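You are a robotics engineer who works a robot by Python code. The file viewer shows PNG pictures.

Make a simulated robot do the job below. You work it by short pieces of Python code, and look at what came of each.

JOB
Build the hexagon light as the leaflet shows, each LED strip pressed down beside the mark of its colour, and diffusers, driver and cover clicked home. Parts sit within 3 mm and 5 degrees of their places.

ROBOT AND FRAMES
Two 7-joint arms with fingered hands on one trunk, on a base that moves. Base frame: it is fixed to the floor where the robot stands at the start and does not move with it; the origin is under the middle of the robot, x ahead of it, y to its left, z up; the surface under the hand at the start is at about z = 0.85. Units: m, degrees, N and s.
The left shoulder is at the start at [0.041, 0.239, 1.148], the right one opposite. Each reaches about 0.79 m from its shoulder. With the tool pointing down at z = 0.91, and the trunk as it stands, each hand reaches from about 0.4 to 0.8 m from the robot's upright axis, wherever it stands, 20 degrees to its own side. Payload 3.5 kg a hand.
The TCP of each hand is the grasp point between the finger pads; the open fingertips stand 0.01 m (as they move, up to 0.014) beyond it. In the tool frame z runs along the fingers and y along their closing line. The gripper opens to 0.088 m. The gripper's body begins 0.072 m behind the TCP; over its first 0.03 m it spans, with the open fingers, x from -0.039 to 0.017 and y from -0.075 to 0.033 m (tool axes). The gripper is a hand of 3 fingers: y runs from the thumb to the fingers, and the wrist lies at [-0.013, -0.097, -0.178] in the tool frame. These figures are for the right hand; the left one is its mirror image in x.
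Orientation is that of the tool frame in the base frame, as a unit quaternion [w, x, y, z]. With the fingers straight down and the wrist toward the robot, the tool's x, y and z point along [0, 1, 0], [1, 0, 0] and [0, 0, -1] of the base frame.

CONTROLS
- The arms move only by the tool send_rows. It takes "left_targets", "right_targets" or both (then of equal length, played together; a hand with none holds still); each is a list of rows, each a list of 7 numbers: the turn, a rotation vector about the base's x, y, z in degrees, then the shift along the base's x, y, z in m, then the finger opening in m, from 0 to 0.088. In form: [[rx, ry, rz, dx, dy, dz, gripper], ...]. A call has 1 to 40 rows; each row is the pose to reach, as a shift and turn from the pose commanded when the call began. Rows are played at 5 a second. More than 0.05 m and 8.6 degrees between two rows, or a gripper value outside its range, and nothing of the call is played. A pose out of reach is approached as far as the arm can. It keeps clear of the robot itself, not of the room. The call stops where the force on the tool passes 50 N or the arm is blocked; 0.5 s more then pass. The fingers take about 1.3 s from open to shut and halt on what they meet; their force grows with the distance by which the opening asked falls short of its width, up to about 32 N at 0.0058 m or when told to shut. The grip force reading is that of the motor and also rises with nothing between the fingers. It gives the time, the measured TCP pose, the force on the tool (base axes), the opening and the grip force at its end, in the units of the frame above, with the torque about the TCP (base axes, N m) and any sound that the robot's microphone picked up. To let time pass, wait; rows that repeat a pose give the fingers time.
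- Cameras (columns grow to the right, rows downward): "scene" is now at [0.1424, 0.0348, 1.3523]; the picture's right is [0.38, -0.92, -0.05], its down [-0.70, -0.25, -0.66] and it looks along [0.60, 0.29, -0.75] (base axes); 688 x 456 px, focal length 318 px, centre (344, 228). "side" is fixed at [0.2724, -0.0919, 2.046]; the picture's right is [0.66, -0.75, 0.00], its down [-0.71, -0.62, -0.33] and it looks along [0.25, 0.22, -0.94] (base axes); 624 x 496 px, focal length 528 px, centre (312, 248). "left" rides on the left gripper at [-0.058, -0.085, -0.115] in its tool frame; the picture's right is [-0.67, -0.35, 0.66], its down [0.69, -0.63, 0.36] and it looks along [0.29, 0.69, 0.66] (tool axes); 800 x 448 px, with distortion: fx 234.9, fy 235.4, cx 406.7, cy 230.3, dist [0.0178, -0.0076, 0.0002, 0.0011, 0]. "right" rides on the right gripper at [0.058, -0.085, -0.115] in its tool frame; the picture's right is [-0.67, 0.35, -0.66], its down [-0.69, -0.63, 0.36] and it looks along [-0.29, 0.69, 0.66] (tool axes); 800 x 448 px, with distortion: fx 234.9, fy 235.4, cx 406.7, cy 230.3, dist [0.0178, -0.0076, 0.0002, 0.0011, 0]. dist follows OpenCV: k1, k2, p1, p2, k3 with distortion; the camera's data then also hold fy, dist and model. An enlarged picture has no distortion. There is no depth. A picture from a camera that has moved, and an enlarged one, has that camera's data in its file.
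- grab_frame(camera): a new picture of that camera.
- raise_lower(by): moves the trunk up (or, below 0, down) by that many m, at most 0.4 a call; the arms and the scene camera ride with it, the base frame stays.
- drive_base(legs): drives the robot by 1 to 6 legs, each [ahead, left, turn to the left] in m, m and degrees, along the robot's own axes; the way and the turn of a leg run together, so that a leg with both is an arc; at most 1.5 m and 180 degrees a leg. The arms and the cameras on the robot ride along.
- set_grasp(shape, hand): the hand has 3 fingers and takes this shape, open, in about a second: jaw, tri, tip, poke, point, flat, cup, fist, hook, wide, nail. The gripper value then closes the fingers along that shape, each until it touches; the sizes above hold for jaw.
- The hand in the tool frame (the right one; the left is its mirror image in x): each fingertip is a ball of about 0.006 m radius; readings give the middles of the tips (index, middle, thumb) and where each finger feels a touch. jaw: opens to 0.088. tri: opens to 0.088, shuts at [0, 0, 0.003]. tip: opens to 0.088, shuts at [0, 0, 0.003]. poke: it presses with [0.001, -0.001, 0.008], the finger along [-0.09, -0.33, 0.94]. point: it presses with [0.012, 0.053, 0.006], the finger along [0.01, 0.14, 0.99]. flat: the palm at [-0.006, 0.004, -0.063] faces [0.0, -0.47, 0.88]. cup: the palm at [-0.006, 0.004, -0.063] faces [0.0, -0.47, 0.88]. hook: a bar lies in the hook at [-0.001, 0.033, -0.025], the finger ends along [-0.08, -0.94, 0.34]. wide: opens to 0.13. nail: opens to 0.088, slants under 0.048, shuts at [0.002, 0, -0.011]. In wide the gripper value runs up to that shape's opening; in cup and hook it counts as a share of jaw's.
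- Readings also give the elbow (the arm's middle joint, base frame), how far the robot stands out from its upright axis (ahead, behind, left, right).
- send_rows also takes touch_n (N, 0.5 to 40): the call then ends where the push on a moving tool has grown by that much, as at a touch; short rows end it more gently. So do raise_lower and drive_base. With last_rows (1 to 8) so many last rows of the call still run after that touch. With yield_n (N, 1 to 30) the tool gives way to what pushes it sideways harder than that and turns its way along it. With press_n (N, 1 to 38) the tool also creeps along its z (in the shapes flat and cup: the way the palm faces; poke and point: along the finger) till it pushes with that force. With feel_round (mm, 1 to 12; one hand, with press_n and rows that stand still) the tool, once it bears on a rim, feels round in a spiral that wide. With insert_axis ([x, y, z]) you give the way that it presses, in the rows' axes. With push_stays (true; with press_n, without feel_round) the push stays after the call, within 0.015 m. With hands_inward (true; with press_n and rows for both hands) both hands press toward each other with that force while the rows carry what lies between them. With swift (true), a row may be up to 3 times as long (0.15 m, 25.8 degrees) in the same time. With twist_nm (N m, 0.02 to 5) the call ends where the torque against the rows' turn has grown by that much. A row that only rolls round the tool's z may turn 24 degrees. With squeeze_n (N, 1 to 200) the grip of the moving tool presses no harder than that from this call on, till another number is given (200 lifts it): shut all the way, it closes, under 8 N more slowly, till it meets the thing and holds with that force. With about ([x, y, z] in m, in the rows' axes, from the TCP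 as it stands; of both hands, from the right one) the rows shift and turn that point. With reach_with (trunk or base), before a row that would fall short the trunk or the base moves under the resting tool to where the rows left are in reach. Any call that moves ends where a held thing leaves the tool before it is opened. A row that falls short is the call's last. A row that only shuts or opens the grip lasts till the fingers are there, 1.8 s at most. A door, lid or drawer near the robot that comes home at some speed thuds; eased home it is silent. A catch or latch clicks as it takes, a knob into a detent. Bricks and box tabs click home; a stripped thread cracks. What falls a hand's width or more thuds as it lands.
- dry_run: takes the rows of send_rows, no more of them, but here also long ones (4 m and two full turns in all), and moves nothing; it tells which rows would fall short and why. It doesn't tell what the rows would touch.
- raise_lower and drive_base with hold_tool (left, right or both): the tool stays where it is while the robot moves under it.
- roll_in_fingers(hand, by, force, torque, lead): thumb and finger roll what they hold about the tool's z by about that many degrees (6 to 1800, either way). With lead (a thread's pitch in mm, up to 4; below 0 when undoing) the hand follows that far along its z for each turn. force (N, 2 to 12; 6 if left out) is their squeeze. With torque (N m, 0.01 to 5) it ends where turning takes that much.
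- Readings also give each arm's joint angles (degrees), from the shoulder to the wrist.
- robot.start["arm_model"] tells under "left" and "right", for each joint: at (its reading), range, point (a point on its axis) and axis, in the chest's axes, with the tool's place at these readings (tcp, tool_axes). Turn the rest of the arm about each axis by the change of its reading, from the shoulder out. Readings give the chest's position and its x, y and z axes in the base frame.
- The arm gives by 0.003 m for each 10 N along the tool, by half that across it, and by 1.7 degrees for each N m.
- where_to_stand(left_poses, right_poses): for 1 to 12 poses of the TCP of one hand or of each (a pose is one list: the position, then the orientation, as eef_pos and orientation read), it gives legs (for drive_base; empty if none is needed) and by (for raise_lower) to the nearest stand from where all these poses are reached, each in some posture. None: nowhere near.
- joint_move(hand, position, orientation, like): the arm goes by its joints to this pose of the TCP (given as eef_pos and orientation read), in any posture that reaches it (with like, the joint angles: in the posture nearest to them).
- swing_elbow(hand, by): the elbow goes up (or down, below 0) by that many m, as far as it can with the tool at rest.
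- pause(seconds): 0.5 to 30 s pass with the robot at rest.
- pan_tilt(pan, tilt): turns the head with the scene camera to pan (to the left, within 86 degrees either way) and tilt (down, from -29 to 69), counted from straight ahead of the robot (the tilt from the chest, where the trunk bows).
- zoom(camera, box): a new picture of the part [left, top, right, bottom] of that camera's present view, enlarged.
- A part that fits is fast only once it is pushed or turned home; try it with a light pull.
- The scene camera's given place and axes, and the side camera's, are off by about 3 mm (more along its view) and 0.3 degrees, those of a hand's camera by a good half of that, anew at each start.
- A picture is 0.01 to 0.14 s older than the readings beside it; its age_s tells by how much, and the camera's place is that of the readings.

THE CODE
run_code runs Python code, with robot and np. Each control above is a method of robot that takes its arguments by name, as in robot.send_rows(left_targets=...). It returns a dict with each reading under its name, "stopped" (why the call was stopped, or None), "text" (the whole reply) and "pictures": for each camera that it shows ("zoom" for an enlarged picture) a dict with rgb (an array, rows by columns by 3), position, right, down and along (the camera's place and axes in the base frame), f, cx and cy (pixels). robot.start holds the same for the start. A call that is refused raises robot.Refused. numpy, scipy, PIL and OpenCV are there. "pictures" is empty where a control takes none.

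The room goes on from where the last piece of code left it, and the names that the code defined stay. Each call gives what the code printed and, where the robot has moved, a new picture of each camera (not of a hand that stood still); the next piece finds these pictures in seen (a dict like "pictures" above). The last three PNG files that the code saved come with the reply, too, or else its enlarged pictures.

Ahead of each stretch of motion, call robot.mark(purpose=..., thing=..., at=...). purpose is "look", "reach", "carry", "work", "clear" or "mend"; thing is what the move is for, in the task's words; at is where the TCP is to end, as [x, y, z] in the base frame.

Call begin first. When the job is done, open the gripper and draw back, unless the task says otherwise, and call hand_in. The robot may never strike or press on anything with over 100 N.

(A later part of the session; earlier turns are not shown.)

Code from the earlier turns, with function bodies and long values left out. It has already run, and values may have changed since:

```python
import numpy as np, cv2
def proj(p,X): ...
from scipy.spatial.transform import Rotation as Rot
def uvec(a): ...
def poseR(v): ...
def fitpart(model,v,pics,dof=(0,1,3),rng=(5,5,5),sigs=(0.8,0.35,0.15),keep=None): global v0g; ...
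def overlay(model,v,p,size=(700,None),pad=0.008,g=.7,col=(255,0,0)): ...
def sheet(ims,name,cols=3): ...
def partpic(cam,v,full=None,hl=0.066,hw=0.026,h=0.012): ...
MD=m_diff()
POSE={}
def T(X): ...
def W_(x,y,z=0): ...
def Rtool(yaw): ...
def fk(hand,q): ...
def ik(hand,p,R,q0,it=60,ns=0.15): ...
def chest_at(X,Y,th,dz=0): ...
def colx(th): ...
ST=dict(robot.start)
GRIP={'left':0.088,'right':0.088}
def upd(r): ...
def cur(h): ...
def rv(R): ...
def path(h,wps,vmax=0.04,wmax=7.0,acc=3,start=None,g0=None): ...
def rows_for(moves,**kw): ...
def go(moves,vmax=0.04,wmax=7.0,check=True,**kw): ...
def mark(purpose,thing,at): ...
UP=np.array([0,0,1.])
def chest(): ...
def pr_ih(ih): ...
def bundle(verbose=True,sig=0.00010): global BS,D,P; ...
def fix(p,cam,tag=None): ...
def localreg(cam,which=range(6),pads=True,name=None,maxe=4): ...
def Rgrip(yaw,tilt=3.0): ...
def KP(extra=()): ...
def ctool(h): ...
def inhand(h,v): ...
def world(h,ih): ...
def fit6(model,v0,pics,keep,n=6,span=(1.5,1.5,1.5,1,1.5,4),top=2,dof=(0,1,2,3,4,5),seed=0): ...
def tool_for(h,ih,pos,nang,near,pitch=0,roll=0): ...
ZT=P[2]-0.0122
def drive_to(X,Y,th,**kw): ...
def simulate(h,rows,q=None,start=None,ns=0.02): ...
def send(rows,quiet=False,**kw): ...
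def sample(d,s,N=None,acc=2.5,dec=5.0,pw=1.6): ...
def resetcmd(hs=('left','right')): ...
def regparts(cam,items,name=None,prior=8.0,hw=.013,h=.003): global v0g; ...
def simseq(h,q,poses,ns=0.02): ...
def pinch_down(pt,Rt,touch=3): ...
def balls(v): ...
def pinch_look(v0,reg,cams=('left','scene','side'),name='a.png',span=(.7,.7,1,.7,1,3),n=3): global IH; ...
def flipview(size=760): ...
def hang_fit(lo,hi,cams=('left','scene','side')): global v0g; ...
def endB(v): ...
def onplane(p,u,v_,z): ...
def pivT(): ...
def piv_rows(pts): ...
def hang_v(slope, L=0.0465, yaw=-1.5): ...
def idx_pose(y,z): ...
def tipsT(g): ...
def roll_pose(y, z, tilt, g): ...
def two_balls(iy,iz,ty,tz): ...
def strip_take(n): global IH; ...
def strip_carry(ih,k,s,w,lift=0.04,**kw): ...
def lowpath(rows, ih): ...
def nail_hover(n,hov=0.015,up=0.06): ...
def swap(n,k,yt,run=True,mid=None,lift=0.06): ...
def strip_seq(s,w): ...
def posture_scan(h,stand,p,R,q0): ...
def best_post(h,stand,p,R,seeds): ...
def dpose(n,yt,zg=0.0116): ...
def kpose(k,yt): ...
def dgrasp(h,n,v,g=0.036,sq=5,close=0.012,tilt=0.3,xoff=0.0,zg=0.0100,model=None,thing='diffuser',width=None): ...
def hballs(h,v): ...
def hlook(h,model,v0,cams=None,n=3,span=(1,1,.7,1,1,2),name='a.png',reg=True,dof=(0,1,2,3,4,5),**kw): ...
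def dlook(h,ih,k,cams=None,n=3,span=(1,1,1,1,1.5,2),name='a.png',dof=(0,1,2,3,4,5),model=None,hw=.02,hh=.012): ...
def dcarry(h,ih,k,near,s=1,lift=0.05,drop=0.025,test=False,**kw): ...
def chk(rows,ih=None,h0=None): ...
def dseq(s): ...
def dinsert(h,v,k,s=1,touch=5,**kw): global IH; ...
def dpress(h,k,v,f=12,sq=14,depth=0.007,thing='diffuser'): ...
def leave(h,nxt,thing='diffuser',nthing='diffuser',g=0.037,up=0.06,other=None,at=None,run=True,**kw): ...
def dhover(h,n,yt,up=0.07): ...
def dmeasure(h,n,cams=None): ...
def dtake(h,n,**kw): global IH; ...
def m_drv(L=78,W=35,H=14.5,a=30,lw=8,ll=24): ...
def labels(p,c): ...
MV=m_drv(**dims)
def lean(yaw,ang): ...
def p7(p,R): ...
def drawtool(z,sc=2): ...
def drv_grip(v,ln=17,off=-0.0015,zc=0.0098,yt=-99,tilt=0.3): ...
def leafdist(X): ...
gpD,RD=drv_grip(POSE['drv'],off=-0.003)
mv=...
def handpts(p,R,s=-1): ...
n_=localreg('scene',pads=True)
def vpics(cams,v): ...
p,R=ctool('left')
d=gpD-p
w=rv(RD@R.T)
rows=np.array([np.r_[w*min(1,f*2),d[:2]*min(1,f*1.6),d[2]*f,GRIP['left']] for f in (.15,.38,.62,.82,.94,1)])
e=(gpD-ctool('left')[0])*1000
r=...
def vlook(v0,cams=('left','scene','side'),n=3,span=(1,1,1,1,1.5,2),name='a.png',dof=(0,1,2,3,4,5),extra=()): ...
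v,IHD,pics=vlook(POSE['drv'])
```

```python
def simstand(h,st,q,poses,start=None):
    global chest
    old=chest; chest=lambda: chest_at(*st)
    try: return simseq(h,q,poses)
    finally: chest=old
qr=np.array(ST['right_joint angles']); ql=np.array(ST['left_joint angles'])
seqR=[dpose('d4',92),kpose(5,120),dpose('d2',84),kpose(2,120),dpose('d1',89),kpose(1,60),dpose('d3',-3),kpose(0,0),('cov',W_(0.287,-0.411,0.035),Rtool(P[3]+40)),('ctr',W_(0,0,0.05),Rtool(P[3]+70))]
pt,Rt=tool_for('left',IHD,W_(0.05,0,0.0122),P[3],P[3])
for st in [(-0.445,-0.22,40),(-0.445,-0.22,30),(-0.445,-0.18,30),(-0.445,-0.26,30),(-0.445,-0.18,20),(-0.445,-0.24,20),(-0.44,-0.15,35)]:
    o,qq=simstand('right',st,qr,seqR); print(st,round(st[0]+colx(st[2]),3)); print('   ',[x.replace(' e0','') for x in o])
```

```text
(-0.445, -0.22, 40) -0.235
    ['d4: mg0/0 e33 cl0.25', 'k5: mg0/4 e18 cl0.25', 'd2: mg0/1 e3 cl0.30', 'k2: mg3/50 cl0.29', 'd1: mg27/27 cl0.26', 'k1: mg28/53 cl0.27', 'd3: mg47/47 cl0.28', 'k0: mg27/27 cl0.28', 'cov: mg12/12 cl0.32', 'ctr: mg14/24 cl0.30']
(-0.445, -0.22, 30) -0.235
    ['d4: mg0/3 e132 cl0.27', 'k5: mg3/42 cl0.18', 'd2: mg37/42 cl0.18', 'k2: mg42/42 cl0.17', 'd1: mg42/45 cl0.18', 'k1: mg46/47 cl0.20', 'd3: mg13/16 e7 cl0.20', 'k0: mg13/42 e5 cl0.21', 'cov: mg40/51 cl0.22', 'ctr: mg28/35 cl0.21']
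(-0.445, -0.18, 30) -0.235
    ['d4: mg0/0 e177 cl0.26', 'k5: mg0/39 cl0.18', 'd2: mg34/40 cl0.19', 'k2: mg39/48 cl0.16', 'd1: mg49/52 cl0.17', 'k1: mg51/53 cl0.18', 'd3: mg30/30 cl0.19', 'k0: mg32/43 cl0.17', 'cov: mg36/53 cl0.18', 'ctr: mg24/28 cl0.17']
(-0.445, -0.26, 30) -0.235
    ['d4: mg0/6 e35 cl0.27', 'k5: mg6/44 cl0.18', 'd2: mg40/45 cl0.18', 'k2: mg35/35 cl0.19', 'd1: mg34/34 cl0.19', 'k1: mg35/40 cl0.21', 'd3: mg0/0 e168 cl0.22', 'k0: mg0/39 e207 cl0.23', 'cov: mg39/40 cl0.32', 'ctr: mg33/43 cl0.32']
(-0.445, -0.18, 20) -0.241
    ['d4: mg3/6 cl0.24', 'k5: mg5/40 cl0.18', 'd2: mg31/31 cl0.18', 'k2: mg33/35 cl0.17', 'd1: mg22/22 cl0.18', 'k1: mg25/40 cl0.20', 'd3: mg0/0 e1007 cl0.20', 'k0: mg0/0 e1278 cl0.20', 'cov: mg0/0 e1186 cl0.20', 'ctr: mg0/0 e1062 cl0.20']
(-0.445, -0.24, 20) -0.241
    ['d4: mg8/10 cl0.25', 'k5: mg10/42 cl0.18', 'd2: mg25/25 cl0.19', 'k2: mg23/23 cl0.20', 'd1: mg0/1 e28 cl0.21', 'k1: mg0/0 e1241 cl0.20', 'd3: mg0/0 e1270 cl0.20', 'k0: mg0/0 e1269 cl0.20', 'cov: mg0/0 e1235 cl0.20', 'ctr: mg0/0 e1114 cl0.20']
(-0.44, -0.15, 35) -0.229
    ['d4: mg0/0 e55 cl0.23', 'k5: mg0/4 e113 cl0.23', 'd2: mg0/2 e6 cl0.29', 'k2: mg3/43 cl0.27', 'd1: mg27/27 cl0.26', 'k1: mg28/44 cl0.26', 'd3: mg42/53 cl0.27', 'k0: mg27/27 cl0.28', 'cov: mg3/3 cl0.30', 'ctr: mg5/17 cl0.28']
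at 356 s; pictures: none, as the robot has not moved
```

```python
def covp(y): return ('cov%d'%y,W_(0.287,-0.411,0.035),Rtool(P[3]+y))
def ctrp(y): return ('ctr%d'%y,W_(0,0,0.05),Rtool(P[3]+y))
seqs=[[dpose('d2',84),kpose(2,120),dpose('d1',89),kpose(1,60),dpose('d3',-3),kpose(0,0),dpose('d4',-88),kpose(5,-60),covp(0),ctrp(30)],
      [dpose('d2',84),kpose(2,120),dpose('d1',89),kpose(1,60),dpose('d3',-3),kpose(0,0),dpose('d4',92),kpose(5,120),covp(40),ctrp(70)],
      [dpose('d2',84),kpose(2,120),dpose('d1',89),kpose(1,60),dpose('d3',-3),kpose(5,-60),dpose('d4',-88),kpose(0,0),covp(0),ctrp(30)]]
for st in [(-0.445,-0.22,40),(-0.445,-0.20,32),(-0.445,-0.16,30),(-0.445,-0.26,36)]:
    print(st)
    for sq_ in seqs:
        o,qq=simstand('right',st,qr,sq_); print('   ',' '.join(x.replace(' e0','').replace(': mg',':') for x in o))
```

```text
(-0.445, -0.22, 40)
    d2:29/30 cl0.23 k2:30/54 cl0.19 d1:47/47 cl0.19 k1:47/54 cl0.21 d3:46/46 cl0.21 k0:33/33 cl0.21 d4:0/0 e49 cl0.21 k5:0/0 e146 cl0.38 cov0:0/12 e70 cl0.39 ctr30:14/24 cl0.38
    d2:29/30 cl0.23 k2:30/54 cl0.19 d1:47/47 cl0.19 k1:47/54 cl0.21 d3:46/46 cl0.21 k0:33/33 cl0.21 d4:14/35 cl0.21 k5:0/0 e20 cl0.39 cov40:0/0 e9 cl0.39 ctr70:0/0 e91 cl0.40
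    d2:29/30 cl0.23 k2:30/54 cl0.19 d1:47/47 cl0.19 k1:47/54 cl0.21 d3:46/46 cl0.21 k5:0/0 e73 cl0.23 d4:0/0 e169 cl0.37 k0:0/25 e46 cl0.36 cov0:26/35 cl0.36 ctr30:14/24 cl0.34
(-0.445, -0.2, 32)
    d2:33/34 cl0.21 k2:34/51 cl0.19 d1:47/48 cl0.19 k1:48/55 cl0.20 d3:30/30 cl0.21 k0:32/39 cl0.21 d4:0/0 e37 cl0.21 k5:0/0 e115 cl0.38 cov0:0/14 e31 cl0.39 ctr30:15/28 cl0.38
    d2:33/34 cl0.21 k2:34/51 cl0.19 d1:47/48 cl0.19 k1:48/55 cl0.20 d3:30/30 cl0.21 k0:32/39 cl0.21 d4:0/0 e220 cl0.21 k5:0/8 e206 cl0.35 cov40:9/14 cl0.35 ctr70:16/29 cl0.35
    d2:33/34 cl0.21 k2:34/51 cl0.19 d1:47/48 cl0.19 k1:48/55 cl0.20 d3:30/30 cl0.21 k5:0/0 e37 cl0.23 d4:0/0 e121 cl0.39 k0:0/30 e28 cl0.35 cov0:31/38 cl0.36 ctr30:19/28 cl0.34
(-0.445, -0.16, 30)
    d2:31/32 cl0.22 k2:32/53 cl0.18 d1:45/46 cl0.18 k1:46/53 cl0.20 d3:37/37 cl0.21 k0:38/40 cl0.20 d4:0/5 e17 cl0.21 k5:0/0 e105 cl0.37 cov0:0/14 e44 cl0.38 ctr30:16/22 cl0.38
    d2:31/32 cl0.22 k2:32/53 cl0.18 d1:45/46 cl0.18 k1:46/53 cl0.20 d3:37/37 cl0.21 k0:38/40 cl0.20 d4:0/0 e236 cl0.21 k5:0/38 e79 cl0.18 cov40:35/49 cl0.19 ctr70:22/25 cl0.18
    d2:31/32 cl0.22 k2:32/53 cl0.18 d1:45/46 cl0.18 k1:46/53 cl0.20 d3:37/37 cl0.21 k5:0/0 e48 cl0.23 d4:0/6 e110 cl0.38 k0:0/30 e5 cl0.33 cov0:31/46 cl0.34 ctr30:16/22 cl0.32
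(-0.445, -0.26, 36)
    d2:37/38 cl0.21 k2:38/46 cl0.19 d1:46/49 cl0.20 k1:50/51 cl0.21 d3:9/9 e1 cl0.22 k0:13/39 cl0.22 d4:0/0 e56 cl0.22 k5:0/0 e132 cl0.39 cov0:0/13 e23 cl0.39 ctr30:15/37 cl0.38
    d2:37/38 cl0.21 k2:38/46 cl0.19 d1:46/49 cl0.20 k1:50/51 cl0.21 d3:9/9 e1 cl0.22 k0:13/39 cl0.22 d4:0/0 e109 cl0.22 k5:0/6 e93 cl0.35 cov40:7/24 cl0.35 ctr70:26/36 cl0.36
    d2:37/38 cl0.21 k2:38/46 cl0.19 d1:46/49 cl0.20 k1:50/51 cl0.21 d3:9/9 e1 cl0.22 k5:0/0 e36 cl0.24 d4:0/0 e146 cl0.39 k0:0/28 e55 cl0.37 cov0:27/29 cl0.37 ctr30:23/37 cl0.35
at 356 s; pictures: none, as the robot has not moved
```

```python
def bestq(h,st,p,R,seeds,dz=0):
    t,Rc=chest_at(*st); best=(-1,None)
    for s in seeds:
        q,e,mg=ik(h,Rc.T@(p-t),Rc.T@R,np.array(s,float),it=70,ns=0.04)
        if e<0.001 and q[5]<-12 and mg>best[0]: best=(mg,q)
    return best
sR=[[70,39,-57,84,76,-69,45],[54,76,-43,100,120,-69,-10],[40,70,-10,50,130,-100,-60],[60,40,-40,40,80,-80,20]]
poses=[dpose('d4',92),dpose('d4',-88),dpose('d2',84),dpose('d1',89),dpose('d3',-3),kpose(5,120),kpose(5,-60),kpose(2,120),kpose(1,60),kpose(0,0),covp(40)]
print([p[0] for p in poses])
for st in [(-0.44,y,th) for th in (0,10,20,30,40) for y in (-0.1,-0.2,-0.3)]:
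    print(st,[round(bestq('right',st,p,R,sR)[0]) for _,p,R in poses])
print(bestq('right',(-0.44,-0.2,10),*poses[0][1:],sR),bestq('right',(-0.44,-0.2,30),*poses[0][1:],sR),bestq('right',(-0.44,-0.2,30),*poses[1][1:],sR))
```

```text
['d4', 'd4', 'd2', 'd1', 'd3', 'k5', 'k5', 'k2', 'k1', 'k0', 'cov40']
(-0.44, -0.1, 0) [-1, 30, -1, -1, -1, 37, 0, 25, 28, 32, -1]
(-0.44, -0.2, 0) [33, 21, -1, -1, -1, 33, 0, -1, -1, 9, -1]
(-0.44, -0.3, 0) [36, 19, -1, -1, -1, -1, -1, -1, -1, -1, -1]
(-0.44, -0.1, 10) [-1, 22, -1, -1, -1, 37, 0, 39, 42, 45, 31]
(-0.44, -0.2, 10) [26, 16, -1, -1, -1, 44, 0, 18, 21, 27, 46]
(-0.44, -0.3, 10) [32, 17, -1, -1, -1, 31, -1, -1, -1, -1, 48]
(-0.44, -0.1, 20) [23, 22, 33, 45, 19, 36, 1, 51, 52, 47, 50]
(-0.44, -0.2, 20) [21, 14, 35, 18, -1, 44, 0, 34, 38, 41, 62]
(-0.44, -0.3, 20) [28, 16, 9, -1, -1, 45, -1, -1, -1, 17, 65]
(-0.44, -0.1, 30) [17, 16, 40, 51, 51, 35, 3, 40, 41, 36, 48]
(-0.44, -0.2, 30) [18, -1, 48, 51, 26, 44, -1, 48, 52, 42, 60]
(-0.44, -0.3, 30) [25, 16, 49, 14, -1, 51, -1, 27, 32, 37, 66]
(-0.44, -0.1, 40) [16, 20, 34, 46, 66, 33, 5, 29, 30, 27, 42]
(-0.44, -0.2, 40) [17, 2, 43, 55, 53, 39, -1, 49, 49, 34, 51]
(-0.44, -0.3, 40) [24, 14, 51, 50, -1, 50, -1, 45, 49, 42, 59]
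(np.float64(25.91765981594807), array([  40.0221,   59.9705,  -11.2362,   54.7564,  138.0823, -117.7823,
        -52.7413])) (np.float64(17.835648491048687), array([  -8.0026,   69.7337,   23.7252,   67.5029,  146.1644, -111.8251,
        -56.9148])) (-1, None)
at 356 s; pictures: none, as the robot has not moved
```

```python
def simpath(h,st,q,poses,show=None,ns=0.02):
    global chest
    old=chest; chest=lambda: chest_at(*st)
    try:
        t,Rc=chest(); p,R,_,_=fk(h,q); s0=(Rc@p+t,Rc@R)
        for nm,p1,R1 in poses:
            rows=sample(*path(h,[(s0[0]+UP*.06,None,None),(p1+UP*.04,R1,None),(p1,None,None)],start=s0)); o=simulate(h,rows,q=q,start=s0,ns=ns); q=o[-1][0]; s0=(p1,R1)
            if nm==show:
                for x in o[::2]: print('     ',x[0].round(),round(x[1]*1000),x[3].round(2))
    finally: chest=old
st=(-0.44,-0.15,30)
simpath('right',st,qr,[dpose('d4',92)],show='d4')
seqs=[[dpose('d3',-3),kpose(0,0),dpose('d1',89),kpose(1,60),dpose('d2',84),kpose(5,120),dpose('d4',92),kpose(2,120),covp(40),ctrp(70)],
      [dpose('d1',89),kpose(1,60),dpose('d3',-3),kpose(0,0),dpose('d2',84),kpose(2,120),dpose('d4',92),kpose(5,120),covp(40),ctrp(70)]]
for st in [(-0.44,-0.15,30),(-0.44,-0.12,24),(-0.44,-0.2,33)]:
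    print(st)
    for sq_ in seqs:
        o,qq=simstand('right',st,qr,sq_); print('   ',' '.join(x.replace(' e0','').replace(': mg',':') for x in o))
```

```text
[ 55.  76. -42. 100. 121. -69.  -9.] 0 [-0.   -0.47  0.27]
      [ 49.  85. -37. 102. 130. -70. -16.] 0 [-0.02 -0.51  0.3 ]
      [ 33.  97. -30. 102. 143. -66. -34.] 0 [-0.06 -0.55  0.33]
      [ 15. 109. -26.  98. 164. -62. -60.] 0 [-0.09 -0.56  0.38]
      [ 31. 114. -55.  91. 164. -68. -79.] 84 [-0.1  -0.56  0.4 ]
      [ 53. 112. -85.  78. 164. -80. -88.] 133 [-0.1  -0.56  0.39]
      [ 54. 107. -93.  60. 164. -95. -93.] 203 [-0.09 -0.56  0.36]
      [  29.  102.  -68.   50.  164. -102.  -92.] 215 [-0.08 -0.56  0.34]
      [ -10.   83.    3.   54.  164. -105.  -76.] 12 [-0.12 -0.59  0.26]
(-0.44, -0.15, 30)
    d3:43/43 cl0.23 k0:37/37 cl0.22 d1:37/42 cl0.21 k1:42/50 cl0.21 d2:25/26 cl0.22 k5:25/35 cl0.22 d4:0/3 e173 cl0.22 k2:3/50 cl0.16 cov40:31/46 cl0.17 ctr70:19/22 cl0.18
    d1:40/44 cl0.20 k1:44/50 cl0.21 d3:43/43 cl0.21 k0:37/37 cl0.21 d2:28/28 cl0.22 k2:28/49 cl0.19 d4:0/0 e238 cl0.19 k5:0/38 e27 cl0.18 cov40:34/48 cl0.19 ctr70:20/22 cl0.18
(-0.44, -0.12, 24)
    d3:32/32 cl0.23 k0:34/42 cl0.21 d1:41/41 cl0.21 k1:41/51 cl0.21 d2:26/27 cl0.22 k5:26/33 cl0.21 d4:0/5 e5 cl0.21 k2:4/49 cl0.15 cov40:34/52 cl0.16 ctr70:22/24 cl0.17
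    d1:40/43 cl0.20 k1:43/51 cl0.21 d3:32/32 cl0.21 k0:34/42 cl0.21 d2:29/29 cl0.21 k2:29/50 cl0.18 d4:0/5 e7 cl0.19 k5:3/37 cl0.16 cov40:34/54 cl0.17 ctr70:22/24 cl0.16
(-0.44, -0.2, 33)
    d3:37/37 cl0.23 k0:36/36 cl0.21 d1:36/46 cl0.21 k1:46/58 cl0.21 d2:29/30 cl0.22 k5:29/38 cl0.21 d4:0/0 e222 cl0.22 k2:0/24 e214 cl0.34 cov40:10/11 cl0.35 ctr70:13/27 cl0.36
    d1:41/47 cl0.20 k1:47/57 cl0.21 d3:37/37 cl0.22 k0:36/36 cl0.21 d2:31/31 cl0.22 k2:31/53 cl0.19 d4:0/0 e227 cl0.20 k5:0/6 e215 cl0.36 cov40:7/12 cl0.36 ctr70:14/27 cl0.35
at 356 s; pictures: none, as the robot has not moved
```

```python
for st in [(-0.44,-0.19,10),(-0.44,-0.2,5),(-0.44,-0.16,10),(-0.44,-0.22,12)]:
    o,qq=simstand('right',st,qr,[dpose('d4',92),kpose(5,120),('up',kpose(5,120)[1]+UP*0.07,Rgrip(P[3]+90,0))]); print(st,o,qq.round())
    if st==(-0.44,-0.19,10): qA=qq
for st in [(-0.44,-0.19,32),(-0.44,-0.17,30)]:
    o,qq=simstand('right',st,qA,[dpose('d2',84),kpose(2,120),dpose('d1',89),kpose(1,60),dpose('d3',-3),kpose(0,0),covp(30),ctrp(60)]); print(st,o)
p,R=cur('left'); x,y,hd=ST['robot x, y, heading']
pT=np.r_[np.array([x,y,0])[:2]+(uvec(hd)*0.52+uvec(hd+90)*0.27)[:2],ZT+0.085]; RT=Rot.from_euler('z',20,degrees=True).as_matrix()@R
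mv={'left':[(p+UP*0.05-uvec(P[3])*0.01,None,None),(W_(0.11,0.47,0.09),None,None),(pT,RT,None)]}
rows=rows_for(mv); chk(rows); print(T(pT))
def drvpts(p,R): return [p+R@(IHD[0]+IHD[1]@[a,b,c]) for a in(-.04,.04) for b in(-.018,.018) for c in(0,.016)]
print([round(min(leafdist(x) for x in handpts(*z)+drvpts(*z))*1000) for z in [(p+a[3:6],Rot.from_rotvec(np.radians(a[:3])).as_matrix()@R) for a in rows['left']]])
print([round(min(T(x)[2] for x in drvpts(*z))*1000) for z in [(p+a[3:6],Rot.from_rotvec(np.radians(a[:3])).as_matrix()@R) for a in rows['left']]])
qT=simulate('left',rows['left'])[-1][0]
for st in [(-0.44,-0.19,32),(-0.44,-0.17,30)]: print(simstand('left',st,qT,[('seat',pt,Rt)]))
```

```text
(-0.44, -0.19, 10) ['d4: mg12/14 e0 cl0.22', 'k5: mg13/39 e0 cl0.18', 'up: mg38/53 e0 cl0.19'] [ 73.  38. -51.  91. 108. -80.   3.]
(-0.44, -0.2, 5) ['d4: mg16/18 e0 cl0.22', 'k5: mg17/39 e0 cl0.19', 'up: mg37/52 e0 cl0.20'] [ 77.  29. -54.  83. 109. -80.  -0.]
(-0.44, -0.16, 10) ['d4: mg10/13 e0 cl0.22', 'k5: mg12/38 e0 cl0.18', 'up: mg36/49 e0 cl0.18'] [ 69.  42. -48.  95. 109. -82.   2.]
(-0.44, -0.22, 12) ['d4: mg13/15 e0 cl0.22', 'k5: mg14/41 e0 cl0.19', 'up: mg39/54 e0 cl0.19'] [ 75.  37. -53.  90. 106. -78.   5.]
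(-0.44, -0.19, 32) ['d2: mg37/38 e0 cl0.20', 'k2: mg38/50 e0 cl0.17', 'd1: mg50/51 e0 cl0.17', 'k1: mg51/55 e0 cl0.19', 'd3: mg37/37 e0 cl0.19', 'k0: mg39/40 e0 cl0.18', 'cov30: mg34/61 e0 cl0.18', 'ctr60: mg20/25 e0 cl0.18']
(-0.44, -0.17, 30) ['d2: mg37/37 e0 cl0.20', 'k2: mg37/51 e0 cl0.17', 'd1: mg50/50 e0 cl0.17', 'k1: mg50/55 e0 cl0.19', 'd3: mg37/37 e0 cl0.19', 'k0: mg39/41 e0 cl0.18', 'cov30: mg34/60 e0 cl0.18', 'ctr60: mg19/24 e0 cl0.18']
14 every row is in reach

left margin 27 elbow clear 0.187 [ 36.  63. -19. 111.  92. -78.  -1.] [-0.08  0.55  0.19]
[0.1386 0.2312 0.085 ]
[5, 16, 21, 48, 64, 69, 71, 71, 68, 65, 62, 61, 60, 60]
[7, 28, 52, 64, 69, 71, 72, 72, 72, 72, 71, 71, 71, 71]
(['seat: mg27/32 e0 cl0.18'], array([  71.6426,    8.6122,  -61.1835,   83.5938,   54.1454, -101.9765,
         73.3458]))
(['seat: mg26/31 e0 cl0.17'], array([  71.7547,    8.4133,  -61.9249,   84.6261,   55.0306, -104.8482,
         77.4155]))
at 356 s; pictures: scene, side
```

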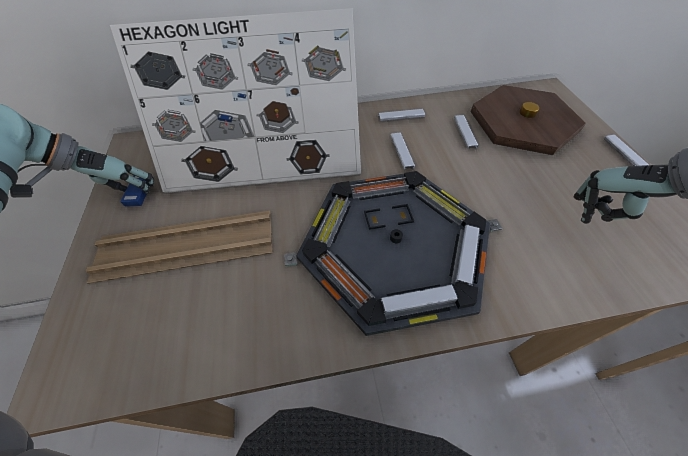

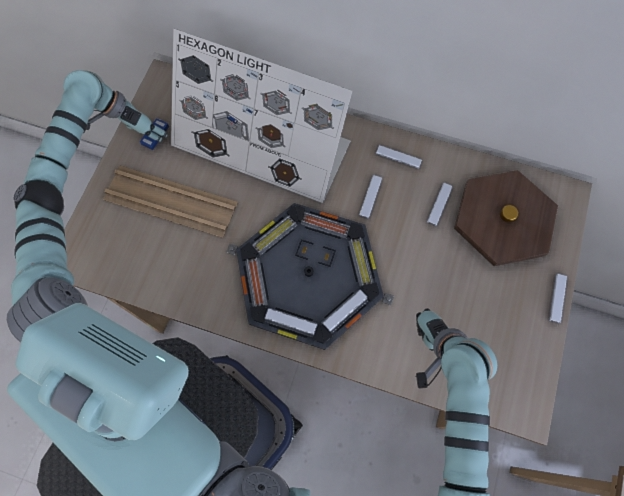

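```python
mark('carry','driver',pT); r=go(mv)
def drvcheck(cams=('left',)):
    v0=world('left',IHD); pics=vpics(cams,v0); v,sc=fit6(MV,v0,pics,KP(),n=2,span=(.5,.5,.5,.5,.5,1)); ih=inhand('left',v)
    print('driver',round(sc,3),pr_ih(ih),'balls',hballs('left',v),'t',ST['time_s'],ST['left_width'],ST['left_finger_force']); return v,ih,pics
localreg('scene',pads=False); localreg('left',pads=False)
v,ih,pics=drvcheck(('left','scene','side')); v1,ih1,pics1=drvcheck(); DRVREF=robot.grab_frame(camera='left')['pictures']['left']['rgb'].copy()
sheet([overlay(MV,v,p,(600,),pad=.015) for p in pics],'a.png',3)
```

```text
[left] cam-cmd [-0.9 -3.1  3. ] eef-cmd [-0.7 -1.8  2.2] rot [ 0.12 -0.12 -0.18]
left: t=358.6 p=[0.5766 0.4191 0.9373] yaw=-56.5 tilt=[  9.2 -14.3] F=[-0.6, 1.0, -0.6] w=0.0313 f=10.3 q=[36, 63, -18, 111, 92, -79, -1] elbT=[-0.08  0.55  0.19]
  stopped:  {'left_touch': [[-0.0046, 0.0173, 0.0029], [0.0096, 0.0175, 0.0024], [0.0006, -0.0189, 0.0026]]}
scene reg [('m', 1), ('m', 2), ('m', 3), ('m', 4)] raw err [-0.17  0.29] rms 0.05
left reg [('m', 0), ('m', 1)] raw err [1.74 0.75] rms 0.05
driver 0.383 in hand: [-1.35 -0.84 15.76] mm, turn [  2.02 -19.65  -0.85] balls [[-8.5, -21.4, 11.4], [6.1, -22.4, 16.8], [-3.6, 22.2, 13.3]] t 358.6 0.0313 10.3
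driver 0.417 in hand: [-1.52 -1.19 15.4 ] mm, turn [  2.24 -19.77  -0.77] balls [[-8.2, -21.7, 11.2], [6.4, -22.7, 16.7], [-3.3, 21.9, 13.0]] t 358.6 0.0313 10.3
at 359 s; pictures: scene, left, side, a.png
```

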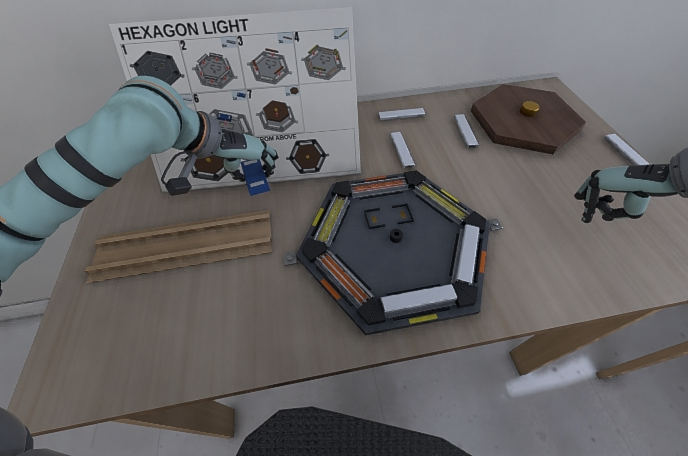

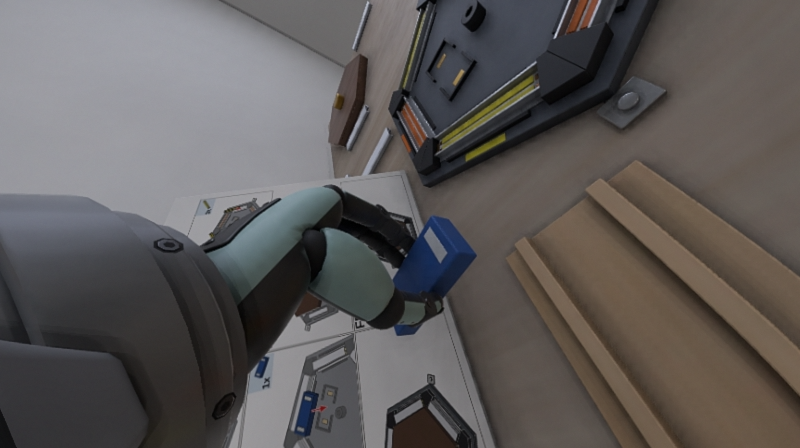

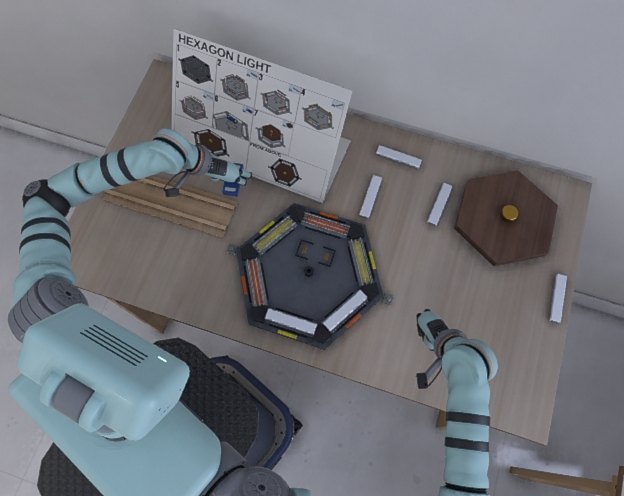

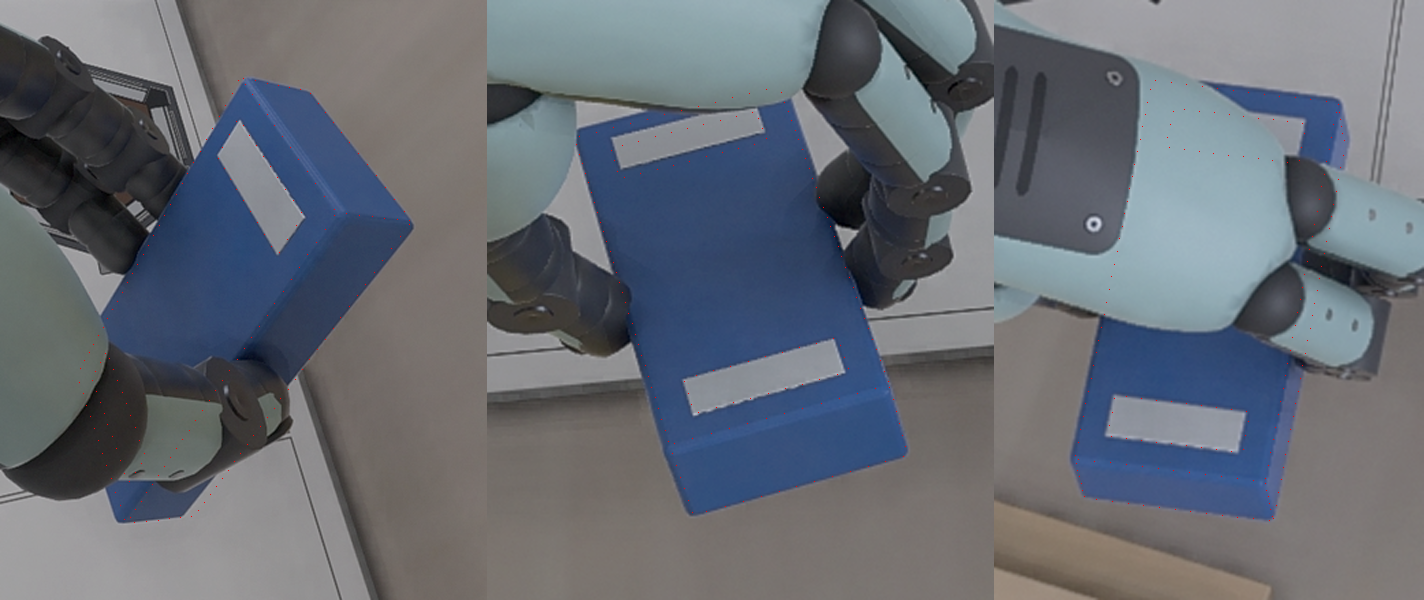

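```python
def drvzoom(): return robot.zoom(camera='left',box=[380,200,500,300])['pictures']['zoom']
def labelc(z):
    g=z['rgb'].astype(float); q=proj(fix(z,'left'),np.array([world('left',IHD)[:3]+poseR(world('left',IHD))@[s*0.03,0,0.0154] for s in(-1,1)]))
    H,W=g.shape[:2]; q=[x for x in q if 0<x[0]<W and 0<x[1]<H]; q=min(q,key=lambda x:x[1])
    w=g[...,0]/np.maximum(g[...,2],1); m=(w>0.7)&(g[...,0]>60); n,lab,st,cen=cv2.connectedComponentsWithStats(cv2.morphologyEx(m.astype(np.uint8),cv2.MORPH_OPEN,np.ones((5,5))))
    i=min(range(1,n),key=lambda i:np.linalg.norm(cen[i]-q)); return cen[i].round(2),st[i,4],round(z['f']/0.15/1000,2)
z0=drvzoom(); print(labelc(z0))
r=upd(robot.pause(seconds=1.0)); print(ST['time_s'],r.get('left_touch'),ST['left_fingertips'],r.get('left_mean force'))
z1=drvzoom(); print(labelc(z1)); v1,ih1,pics1=drvcheck()
sheet([z0['rgb'],z1['rgb']],'a.png')
```

```text
(array([379.7 , 201.91]), np.int32(6969), 7.04)
359.6 [[-0.0041, 0.0165, 0.0034], [0.01, 0.0167, 0.0028], [-0.0005, -0.0195, 0.0023]] [[-0.0053, 0.0211, 0.003], [0.0103, 0.022, 0.0028], [-0.0004, -0.0225, 0.0012]] [0.19, -0.12, -0.64]
(array([379.67, 201.87]), np.int32(6954), 7.04)
driver 0.414 in hand: [-1.46 -0.31 16.38] mm, turn [  1.7  -20.15  -0.72] balls [[-8.6, -21.0, 11.8], [6.0, -22.0, 17.4], [-3.8, 22.6, 14.0]] t 359.6 0.0313 9.8
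at 360 s; pictures: scene, side, a.png
```

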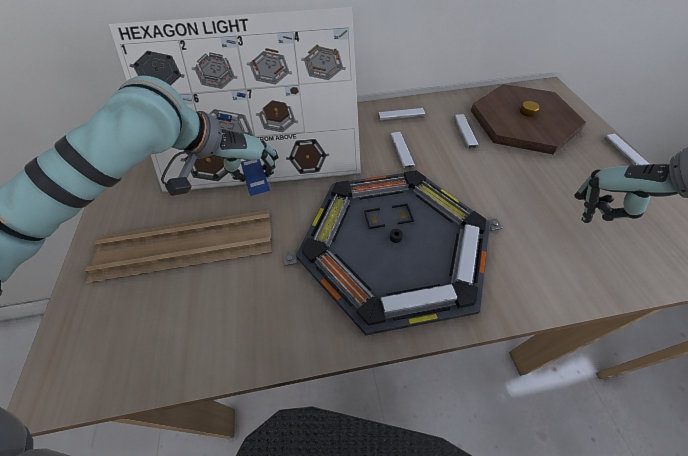

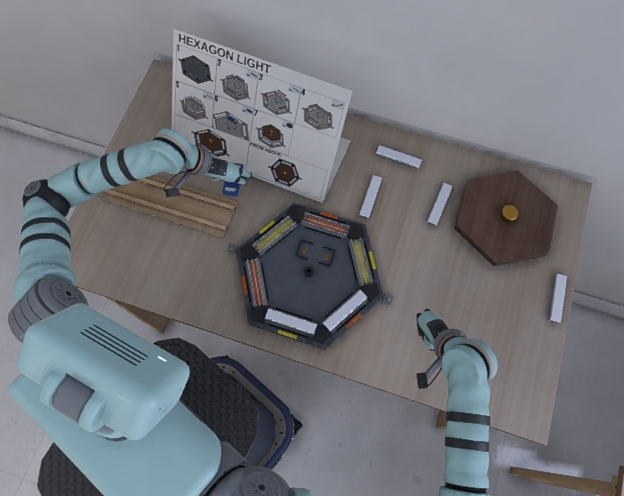

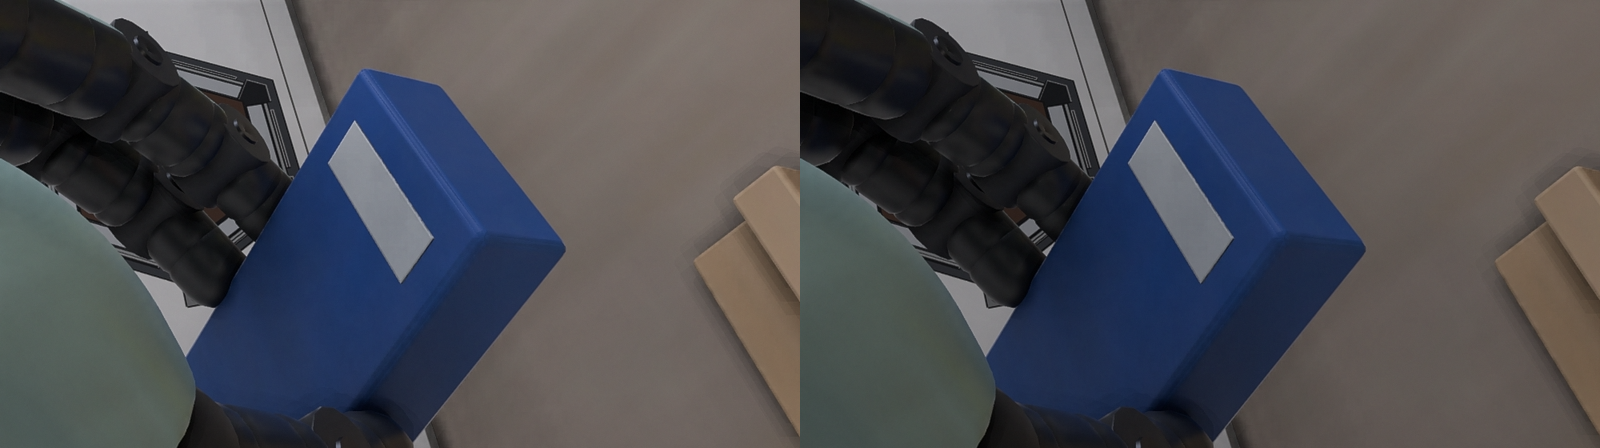

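```python
IHD=ih; DREF=labelc(z1)[0]
def drvwatch():
    c=labelc(drvzoom())[0]; print('driver moved in hand (mm)',((c-DREF)/7.04).round(2),'t',ST['time_s'])
mark('reach','diffuser',POSE['d4'][:3]+UP*0.01)
r=drive_to(-0.44,-0.20,5); resetcmd(); drvwatch()
r=upd(robot.pan_tilt(pan=-8,tilt=46)); localreg('scene',pads=True)
for n in ('d1','d2','d3','d4'):
    pics=[partpic(c,POSE[n]) for c in ('scene','side')]
    vf,sc=fitpart(MD,POSE[n],pics,dof=(0,1,3),rng=(4,4,2.4),keep=KP(),sigs=(.8,.4,.2,.13)); print(n,round(sc,3),(T(vf[:3])*1000).round(1),round(vf[3]-P[3],1),'vs stored',((vf-POSE[n])[:2]*1000).round(1))
    if sc>0.25: POSE[n]=vf
    if n=='d4': sheet([overlay(MD,vf,p,(600,)) for p in pics],'a.png')
```

```text
leg [0.06135498229893328, -0.37537659157050607, 27.1076797592888]
None [0.2081, -0.2047, 27.1] [-0.4428 -0.1989] 4.292320240711202 left [0.0543 0.1158 0.0854] right [ 0.0947 -0.4344  0.0957]
driver moved in hand (mm) [-0.04  0.06] t 362.4
scene reg [('m', 2), ('m', 3), ('m', 4), ('m', 5), ('p', 0)] raw err [-0.03  0.08] rms 0.04
d1 0.377 [235.9 -82.6   0. ] -0.8 vs stored [-0.1  0.1]
d2 0.416 [ 270.2 -250.     0. ] -6.5 vs stored [-0.  0.]
d3 0.411 [ 366.  -119.2    0. ] -93.3 vs stored [-0.   0.2]
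d4 0.335 [ 125.5 -566.6    0. ] 1.8 vs stored [0.3 0.2]
at 364 s; pictures: scene, right, left, side, a.png
```

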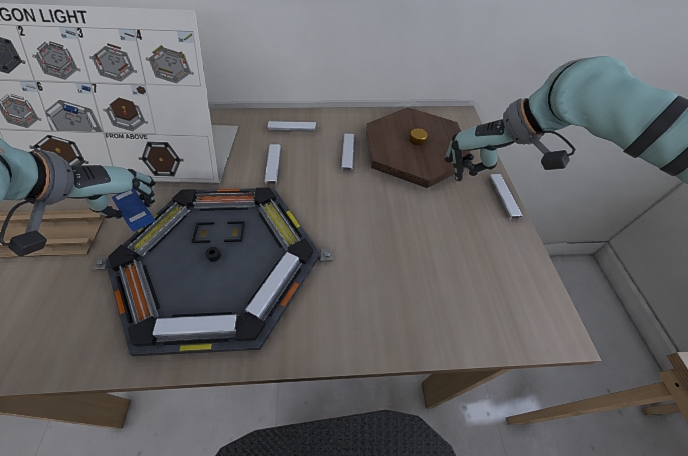

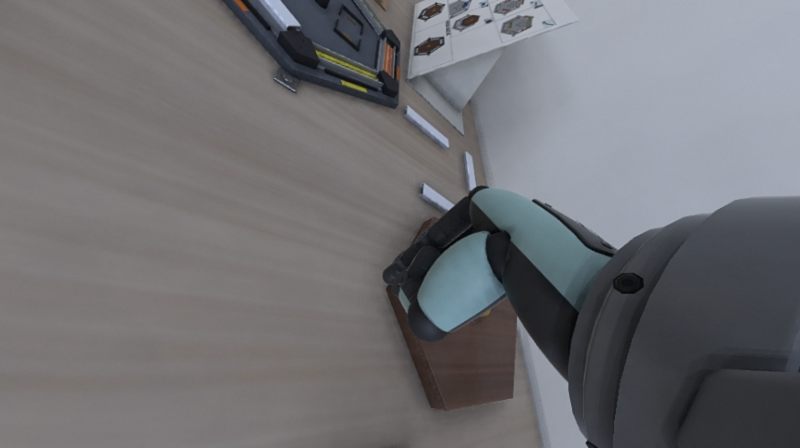

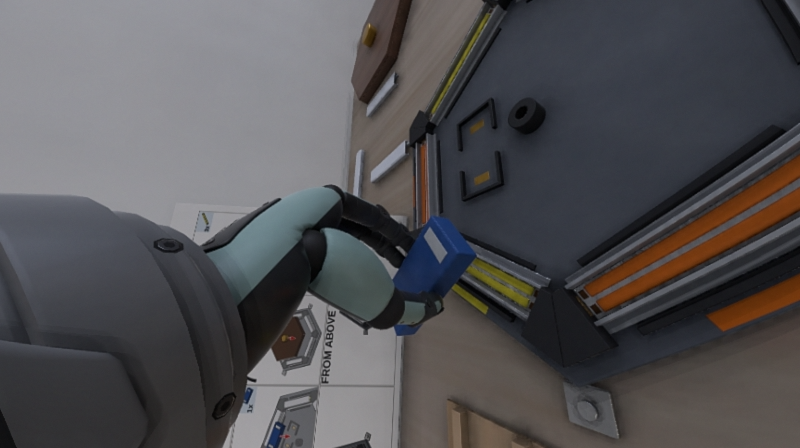

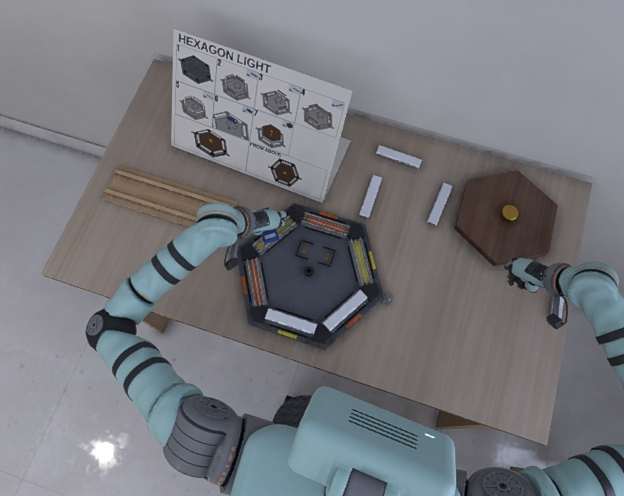

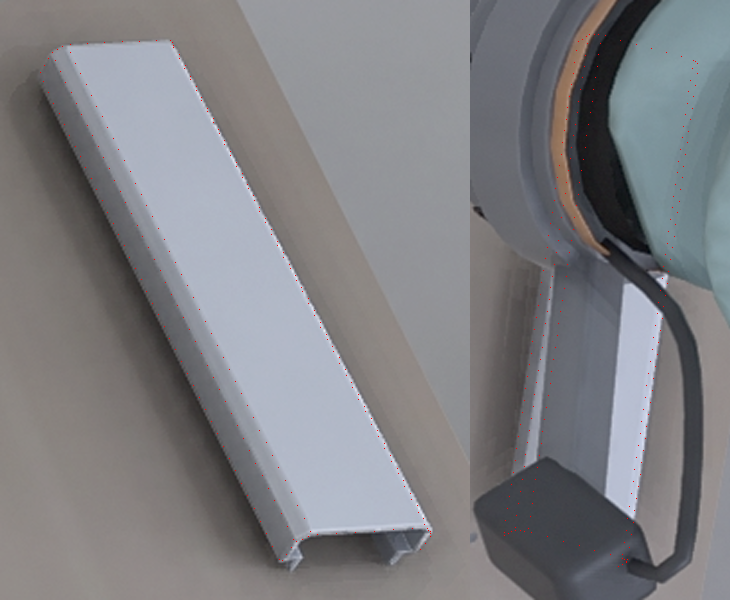

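```python
w,gp=dhover('right','d4',92,up=0.06)
mark('reach','diffuser',gp)
r=upd(robot.set_grasp(shape='jaw',hand='right')); GRIP['right']=0.088
rows=rows_for({'right':w}); ok=chk(rows)
if ok:
    r=send(rows); v=dmeasure('right','d4')
```

```text
9 every row is in reach

right margin 18 elbow clear 0.225 [  56.   62.  -38.   51.  145. -107.  -59.] [-0.14 -0.64  0.23]
  [right] cam-cmd [-1.2 -1.1  0.5] eef-cmd [ 0.5 -1.8 -1.8] rot [ 0.06 -0.03  0.1 ]
right: t=367.0 p=[ 0.8739 -0.3237  0.8736] yaw=114.6 tilt=[0.2 0.2] F=[0.1, 0.1, 0.1] w=0.0411 f=0.1 q=[55, 63, -39, 52, 146, -107, -60] elbT=[-0.15 -0.64  0.23]
  stopped:  {'left_touch': [[-0.0062, 0.0172, 0.0032], [0.0099, 0.0173, 0.003], [-0.0001, -0.0182, 0.0034]]}
scene reg [('m', 2), ('m', 3), ('m', 4), ('m', 5)] raw err [-0.07  0.08] rms 0.04
right reg [('m', 4), ('m', 5)] raw err [-0.3   1.65] rms 0.1
fixed cams 0.376 [ 125.5 -566.8    0. ] 1.6 vs stored [ 0.  -0.1] | hand 0.361 [-1.9  2.3] 0.5
at 367 s; pictures: scene, right, side, a.png
```

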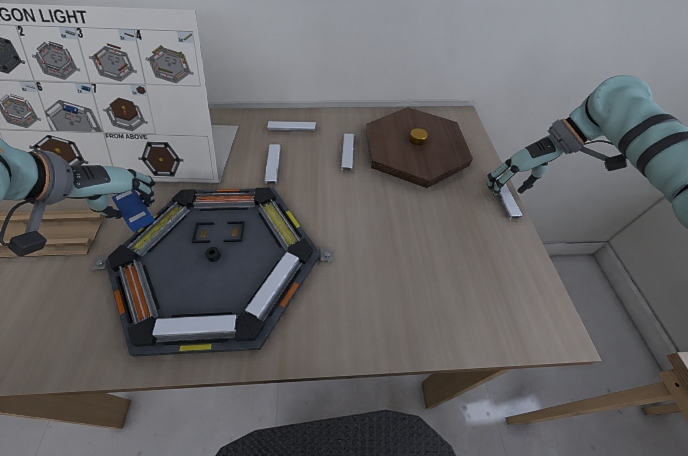

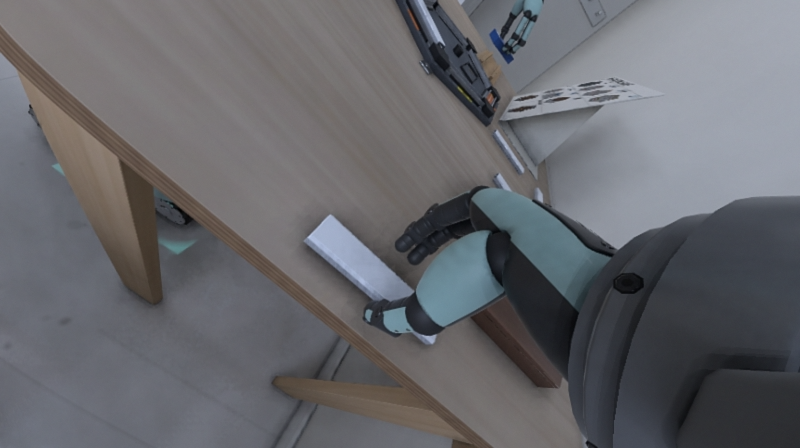

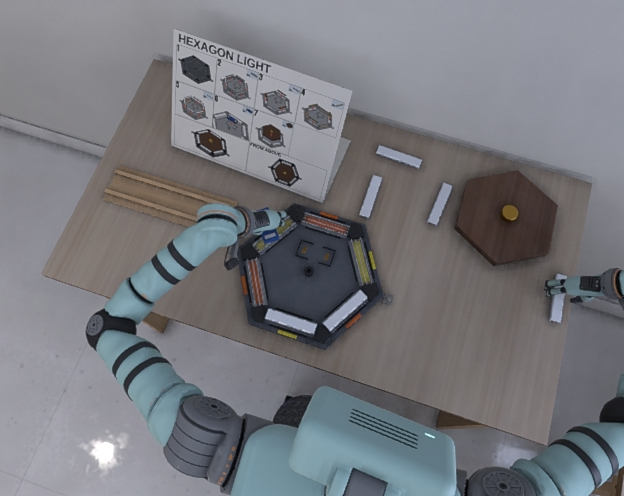

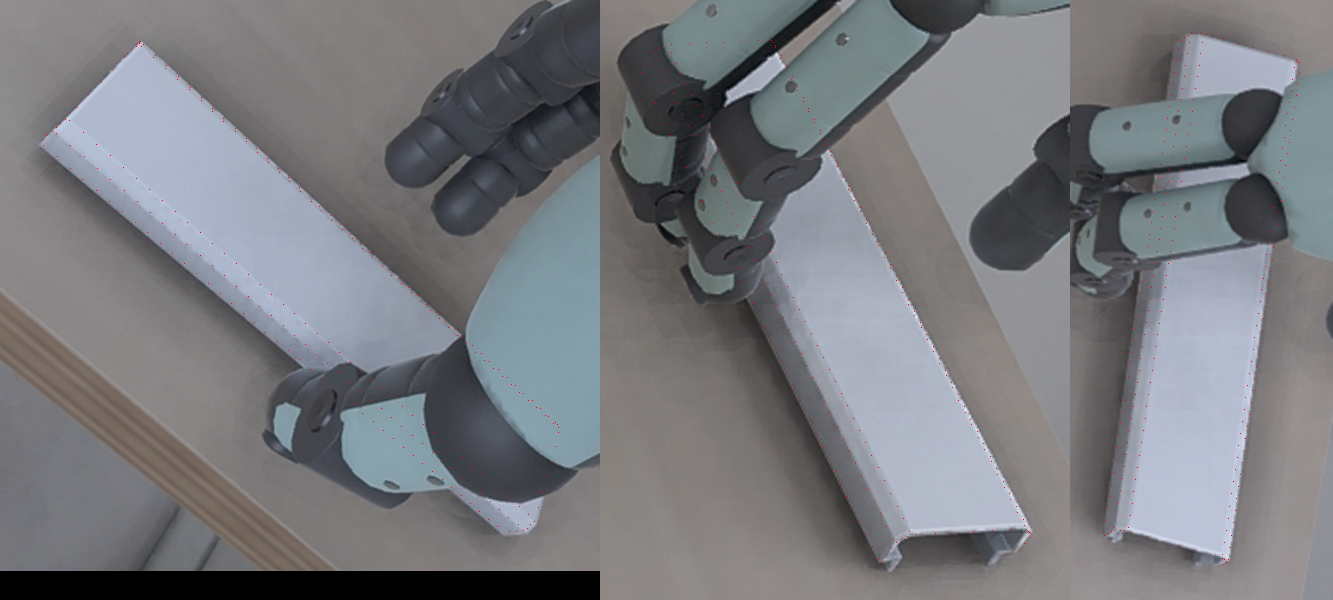

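```python
v=dtake('right','d4'); print(ST['left_finger_force']); drvwatch()
```

```text
regparts [-0.83  0.97  0.82 -1.51 -0.5   0.84] 0.372 tool shift [ 1.1 -0.8 -1.9] vs eef [-0.6 -0.1  0.4] vs cmd [-0.1 -1.9 -1.4]
centre by [1.3 0.2 0. ] [ 0.2  -0.16  0.01] height 12.9
  [right] cam-cmd [ 0.  -1.9  0.5] eef-cmd [ 1.4 -2.5 -0.6] rot [-0.22  0.14 -0.02]
right: t=369.0 p=[ 0.8761 -0.3241  0.8602] yaw=114.6 tilt=[0.2 0.2] F=[0.4, 0.3, -0.9] w=0.0358 f=0.1 q=[55, 61, -39, 50, 144, -106, -62] elbT=[-0.15 -0.63  0.22]
  stopped: stopped in row 6 (right hand): the force on the tool changed by as much as was asked; the commanded pose now l {'left_touch': [[-0.0047, 0.0165, 0.0022], [0.0106, 0.0174, 0.0032], [0.0003, -0.0188, 0.0035]]}
[[0.0051, 0.0248, 0.0031], [-0.0089, 0.0246, 0.0025], [-0.0002, -0.0253, 0.0029]]
TCP over table 8.3 9.1
  [right] cam-cmd [-1.6  0.1  0. ] eef-cmd [ 0.7 -1.5 -0.2] rot [-0.22  0.17  0.05]
right: t=370.0 p=[ 0.8754 -0.3231  0.8608] yaw=114.6 tilt=[0.2 0.2] F=[1.4, 0.3, 0.0] w=0.0243 f=5.1 q=[55, 61, -39, 50, 144, -106, -61] elbT=[-0.15 -0.63  0.22]
  stopped:  {'left_touch': [[-0.0056, 0.0167, 0.0032], [0.0098, 0.0181, 0.0034], [0.0007, -0.019, 0.0018]], 'right_touch': [[0.0052, 0.0124, 0.0029], [-0.0084, 0.012, 0.0027], [-0.0003, -0.0117, 0.0018]]}
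[[0.0052, 0.0158, 0.0027], [-0.008, 0.0169, 0.0035], [-0.0001, -0.0167, 0.0018]]
scene reg [('m', 2), ('m', 3), ('m', 4), ('m', 5)] raw err [-0.04  0.12] rms 0.04
regparts [-0.21  1.38  0.19 -1.44 -0.13  1.18] 0.39 tool shift [ 1.8 -0.9 -1.1] vs eef [-0.5  0.7 -1. ] vs cmd [ 0.2 -0.8 -1.1]
0.38 [ 125.8 -566.2    0.8] [ 2.7 -0.2 -2.4] in hand: [ 0.42 -0.33  7.95] mm, turn [ 2.58 -0.52 -1.24] balls [[-4.4, 16.0, 6.0], [8.8, 16.8, 5.1], [0.2, -16.6, 5.4]]
10.1
driver moved in hand (mm) [-0.3   0.89] t 370.0
at 370 s; pictures: scene, right, side, a.png
```

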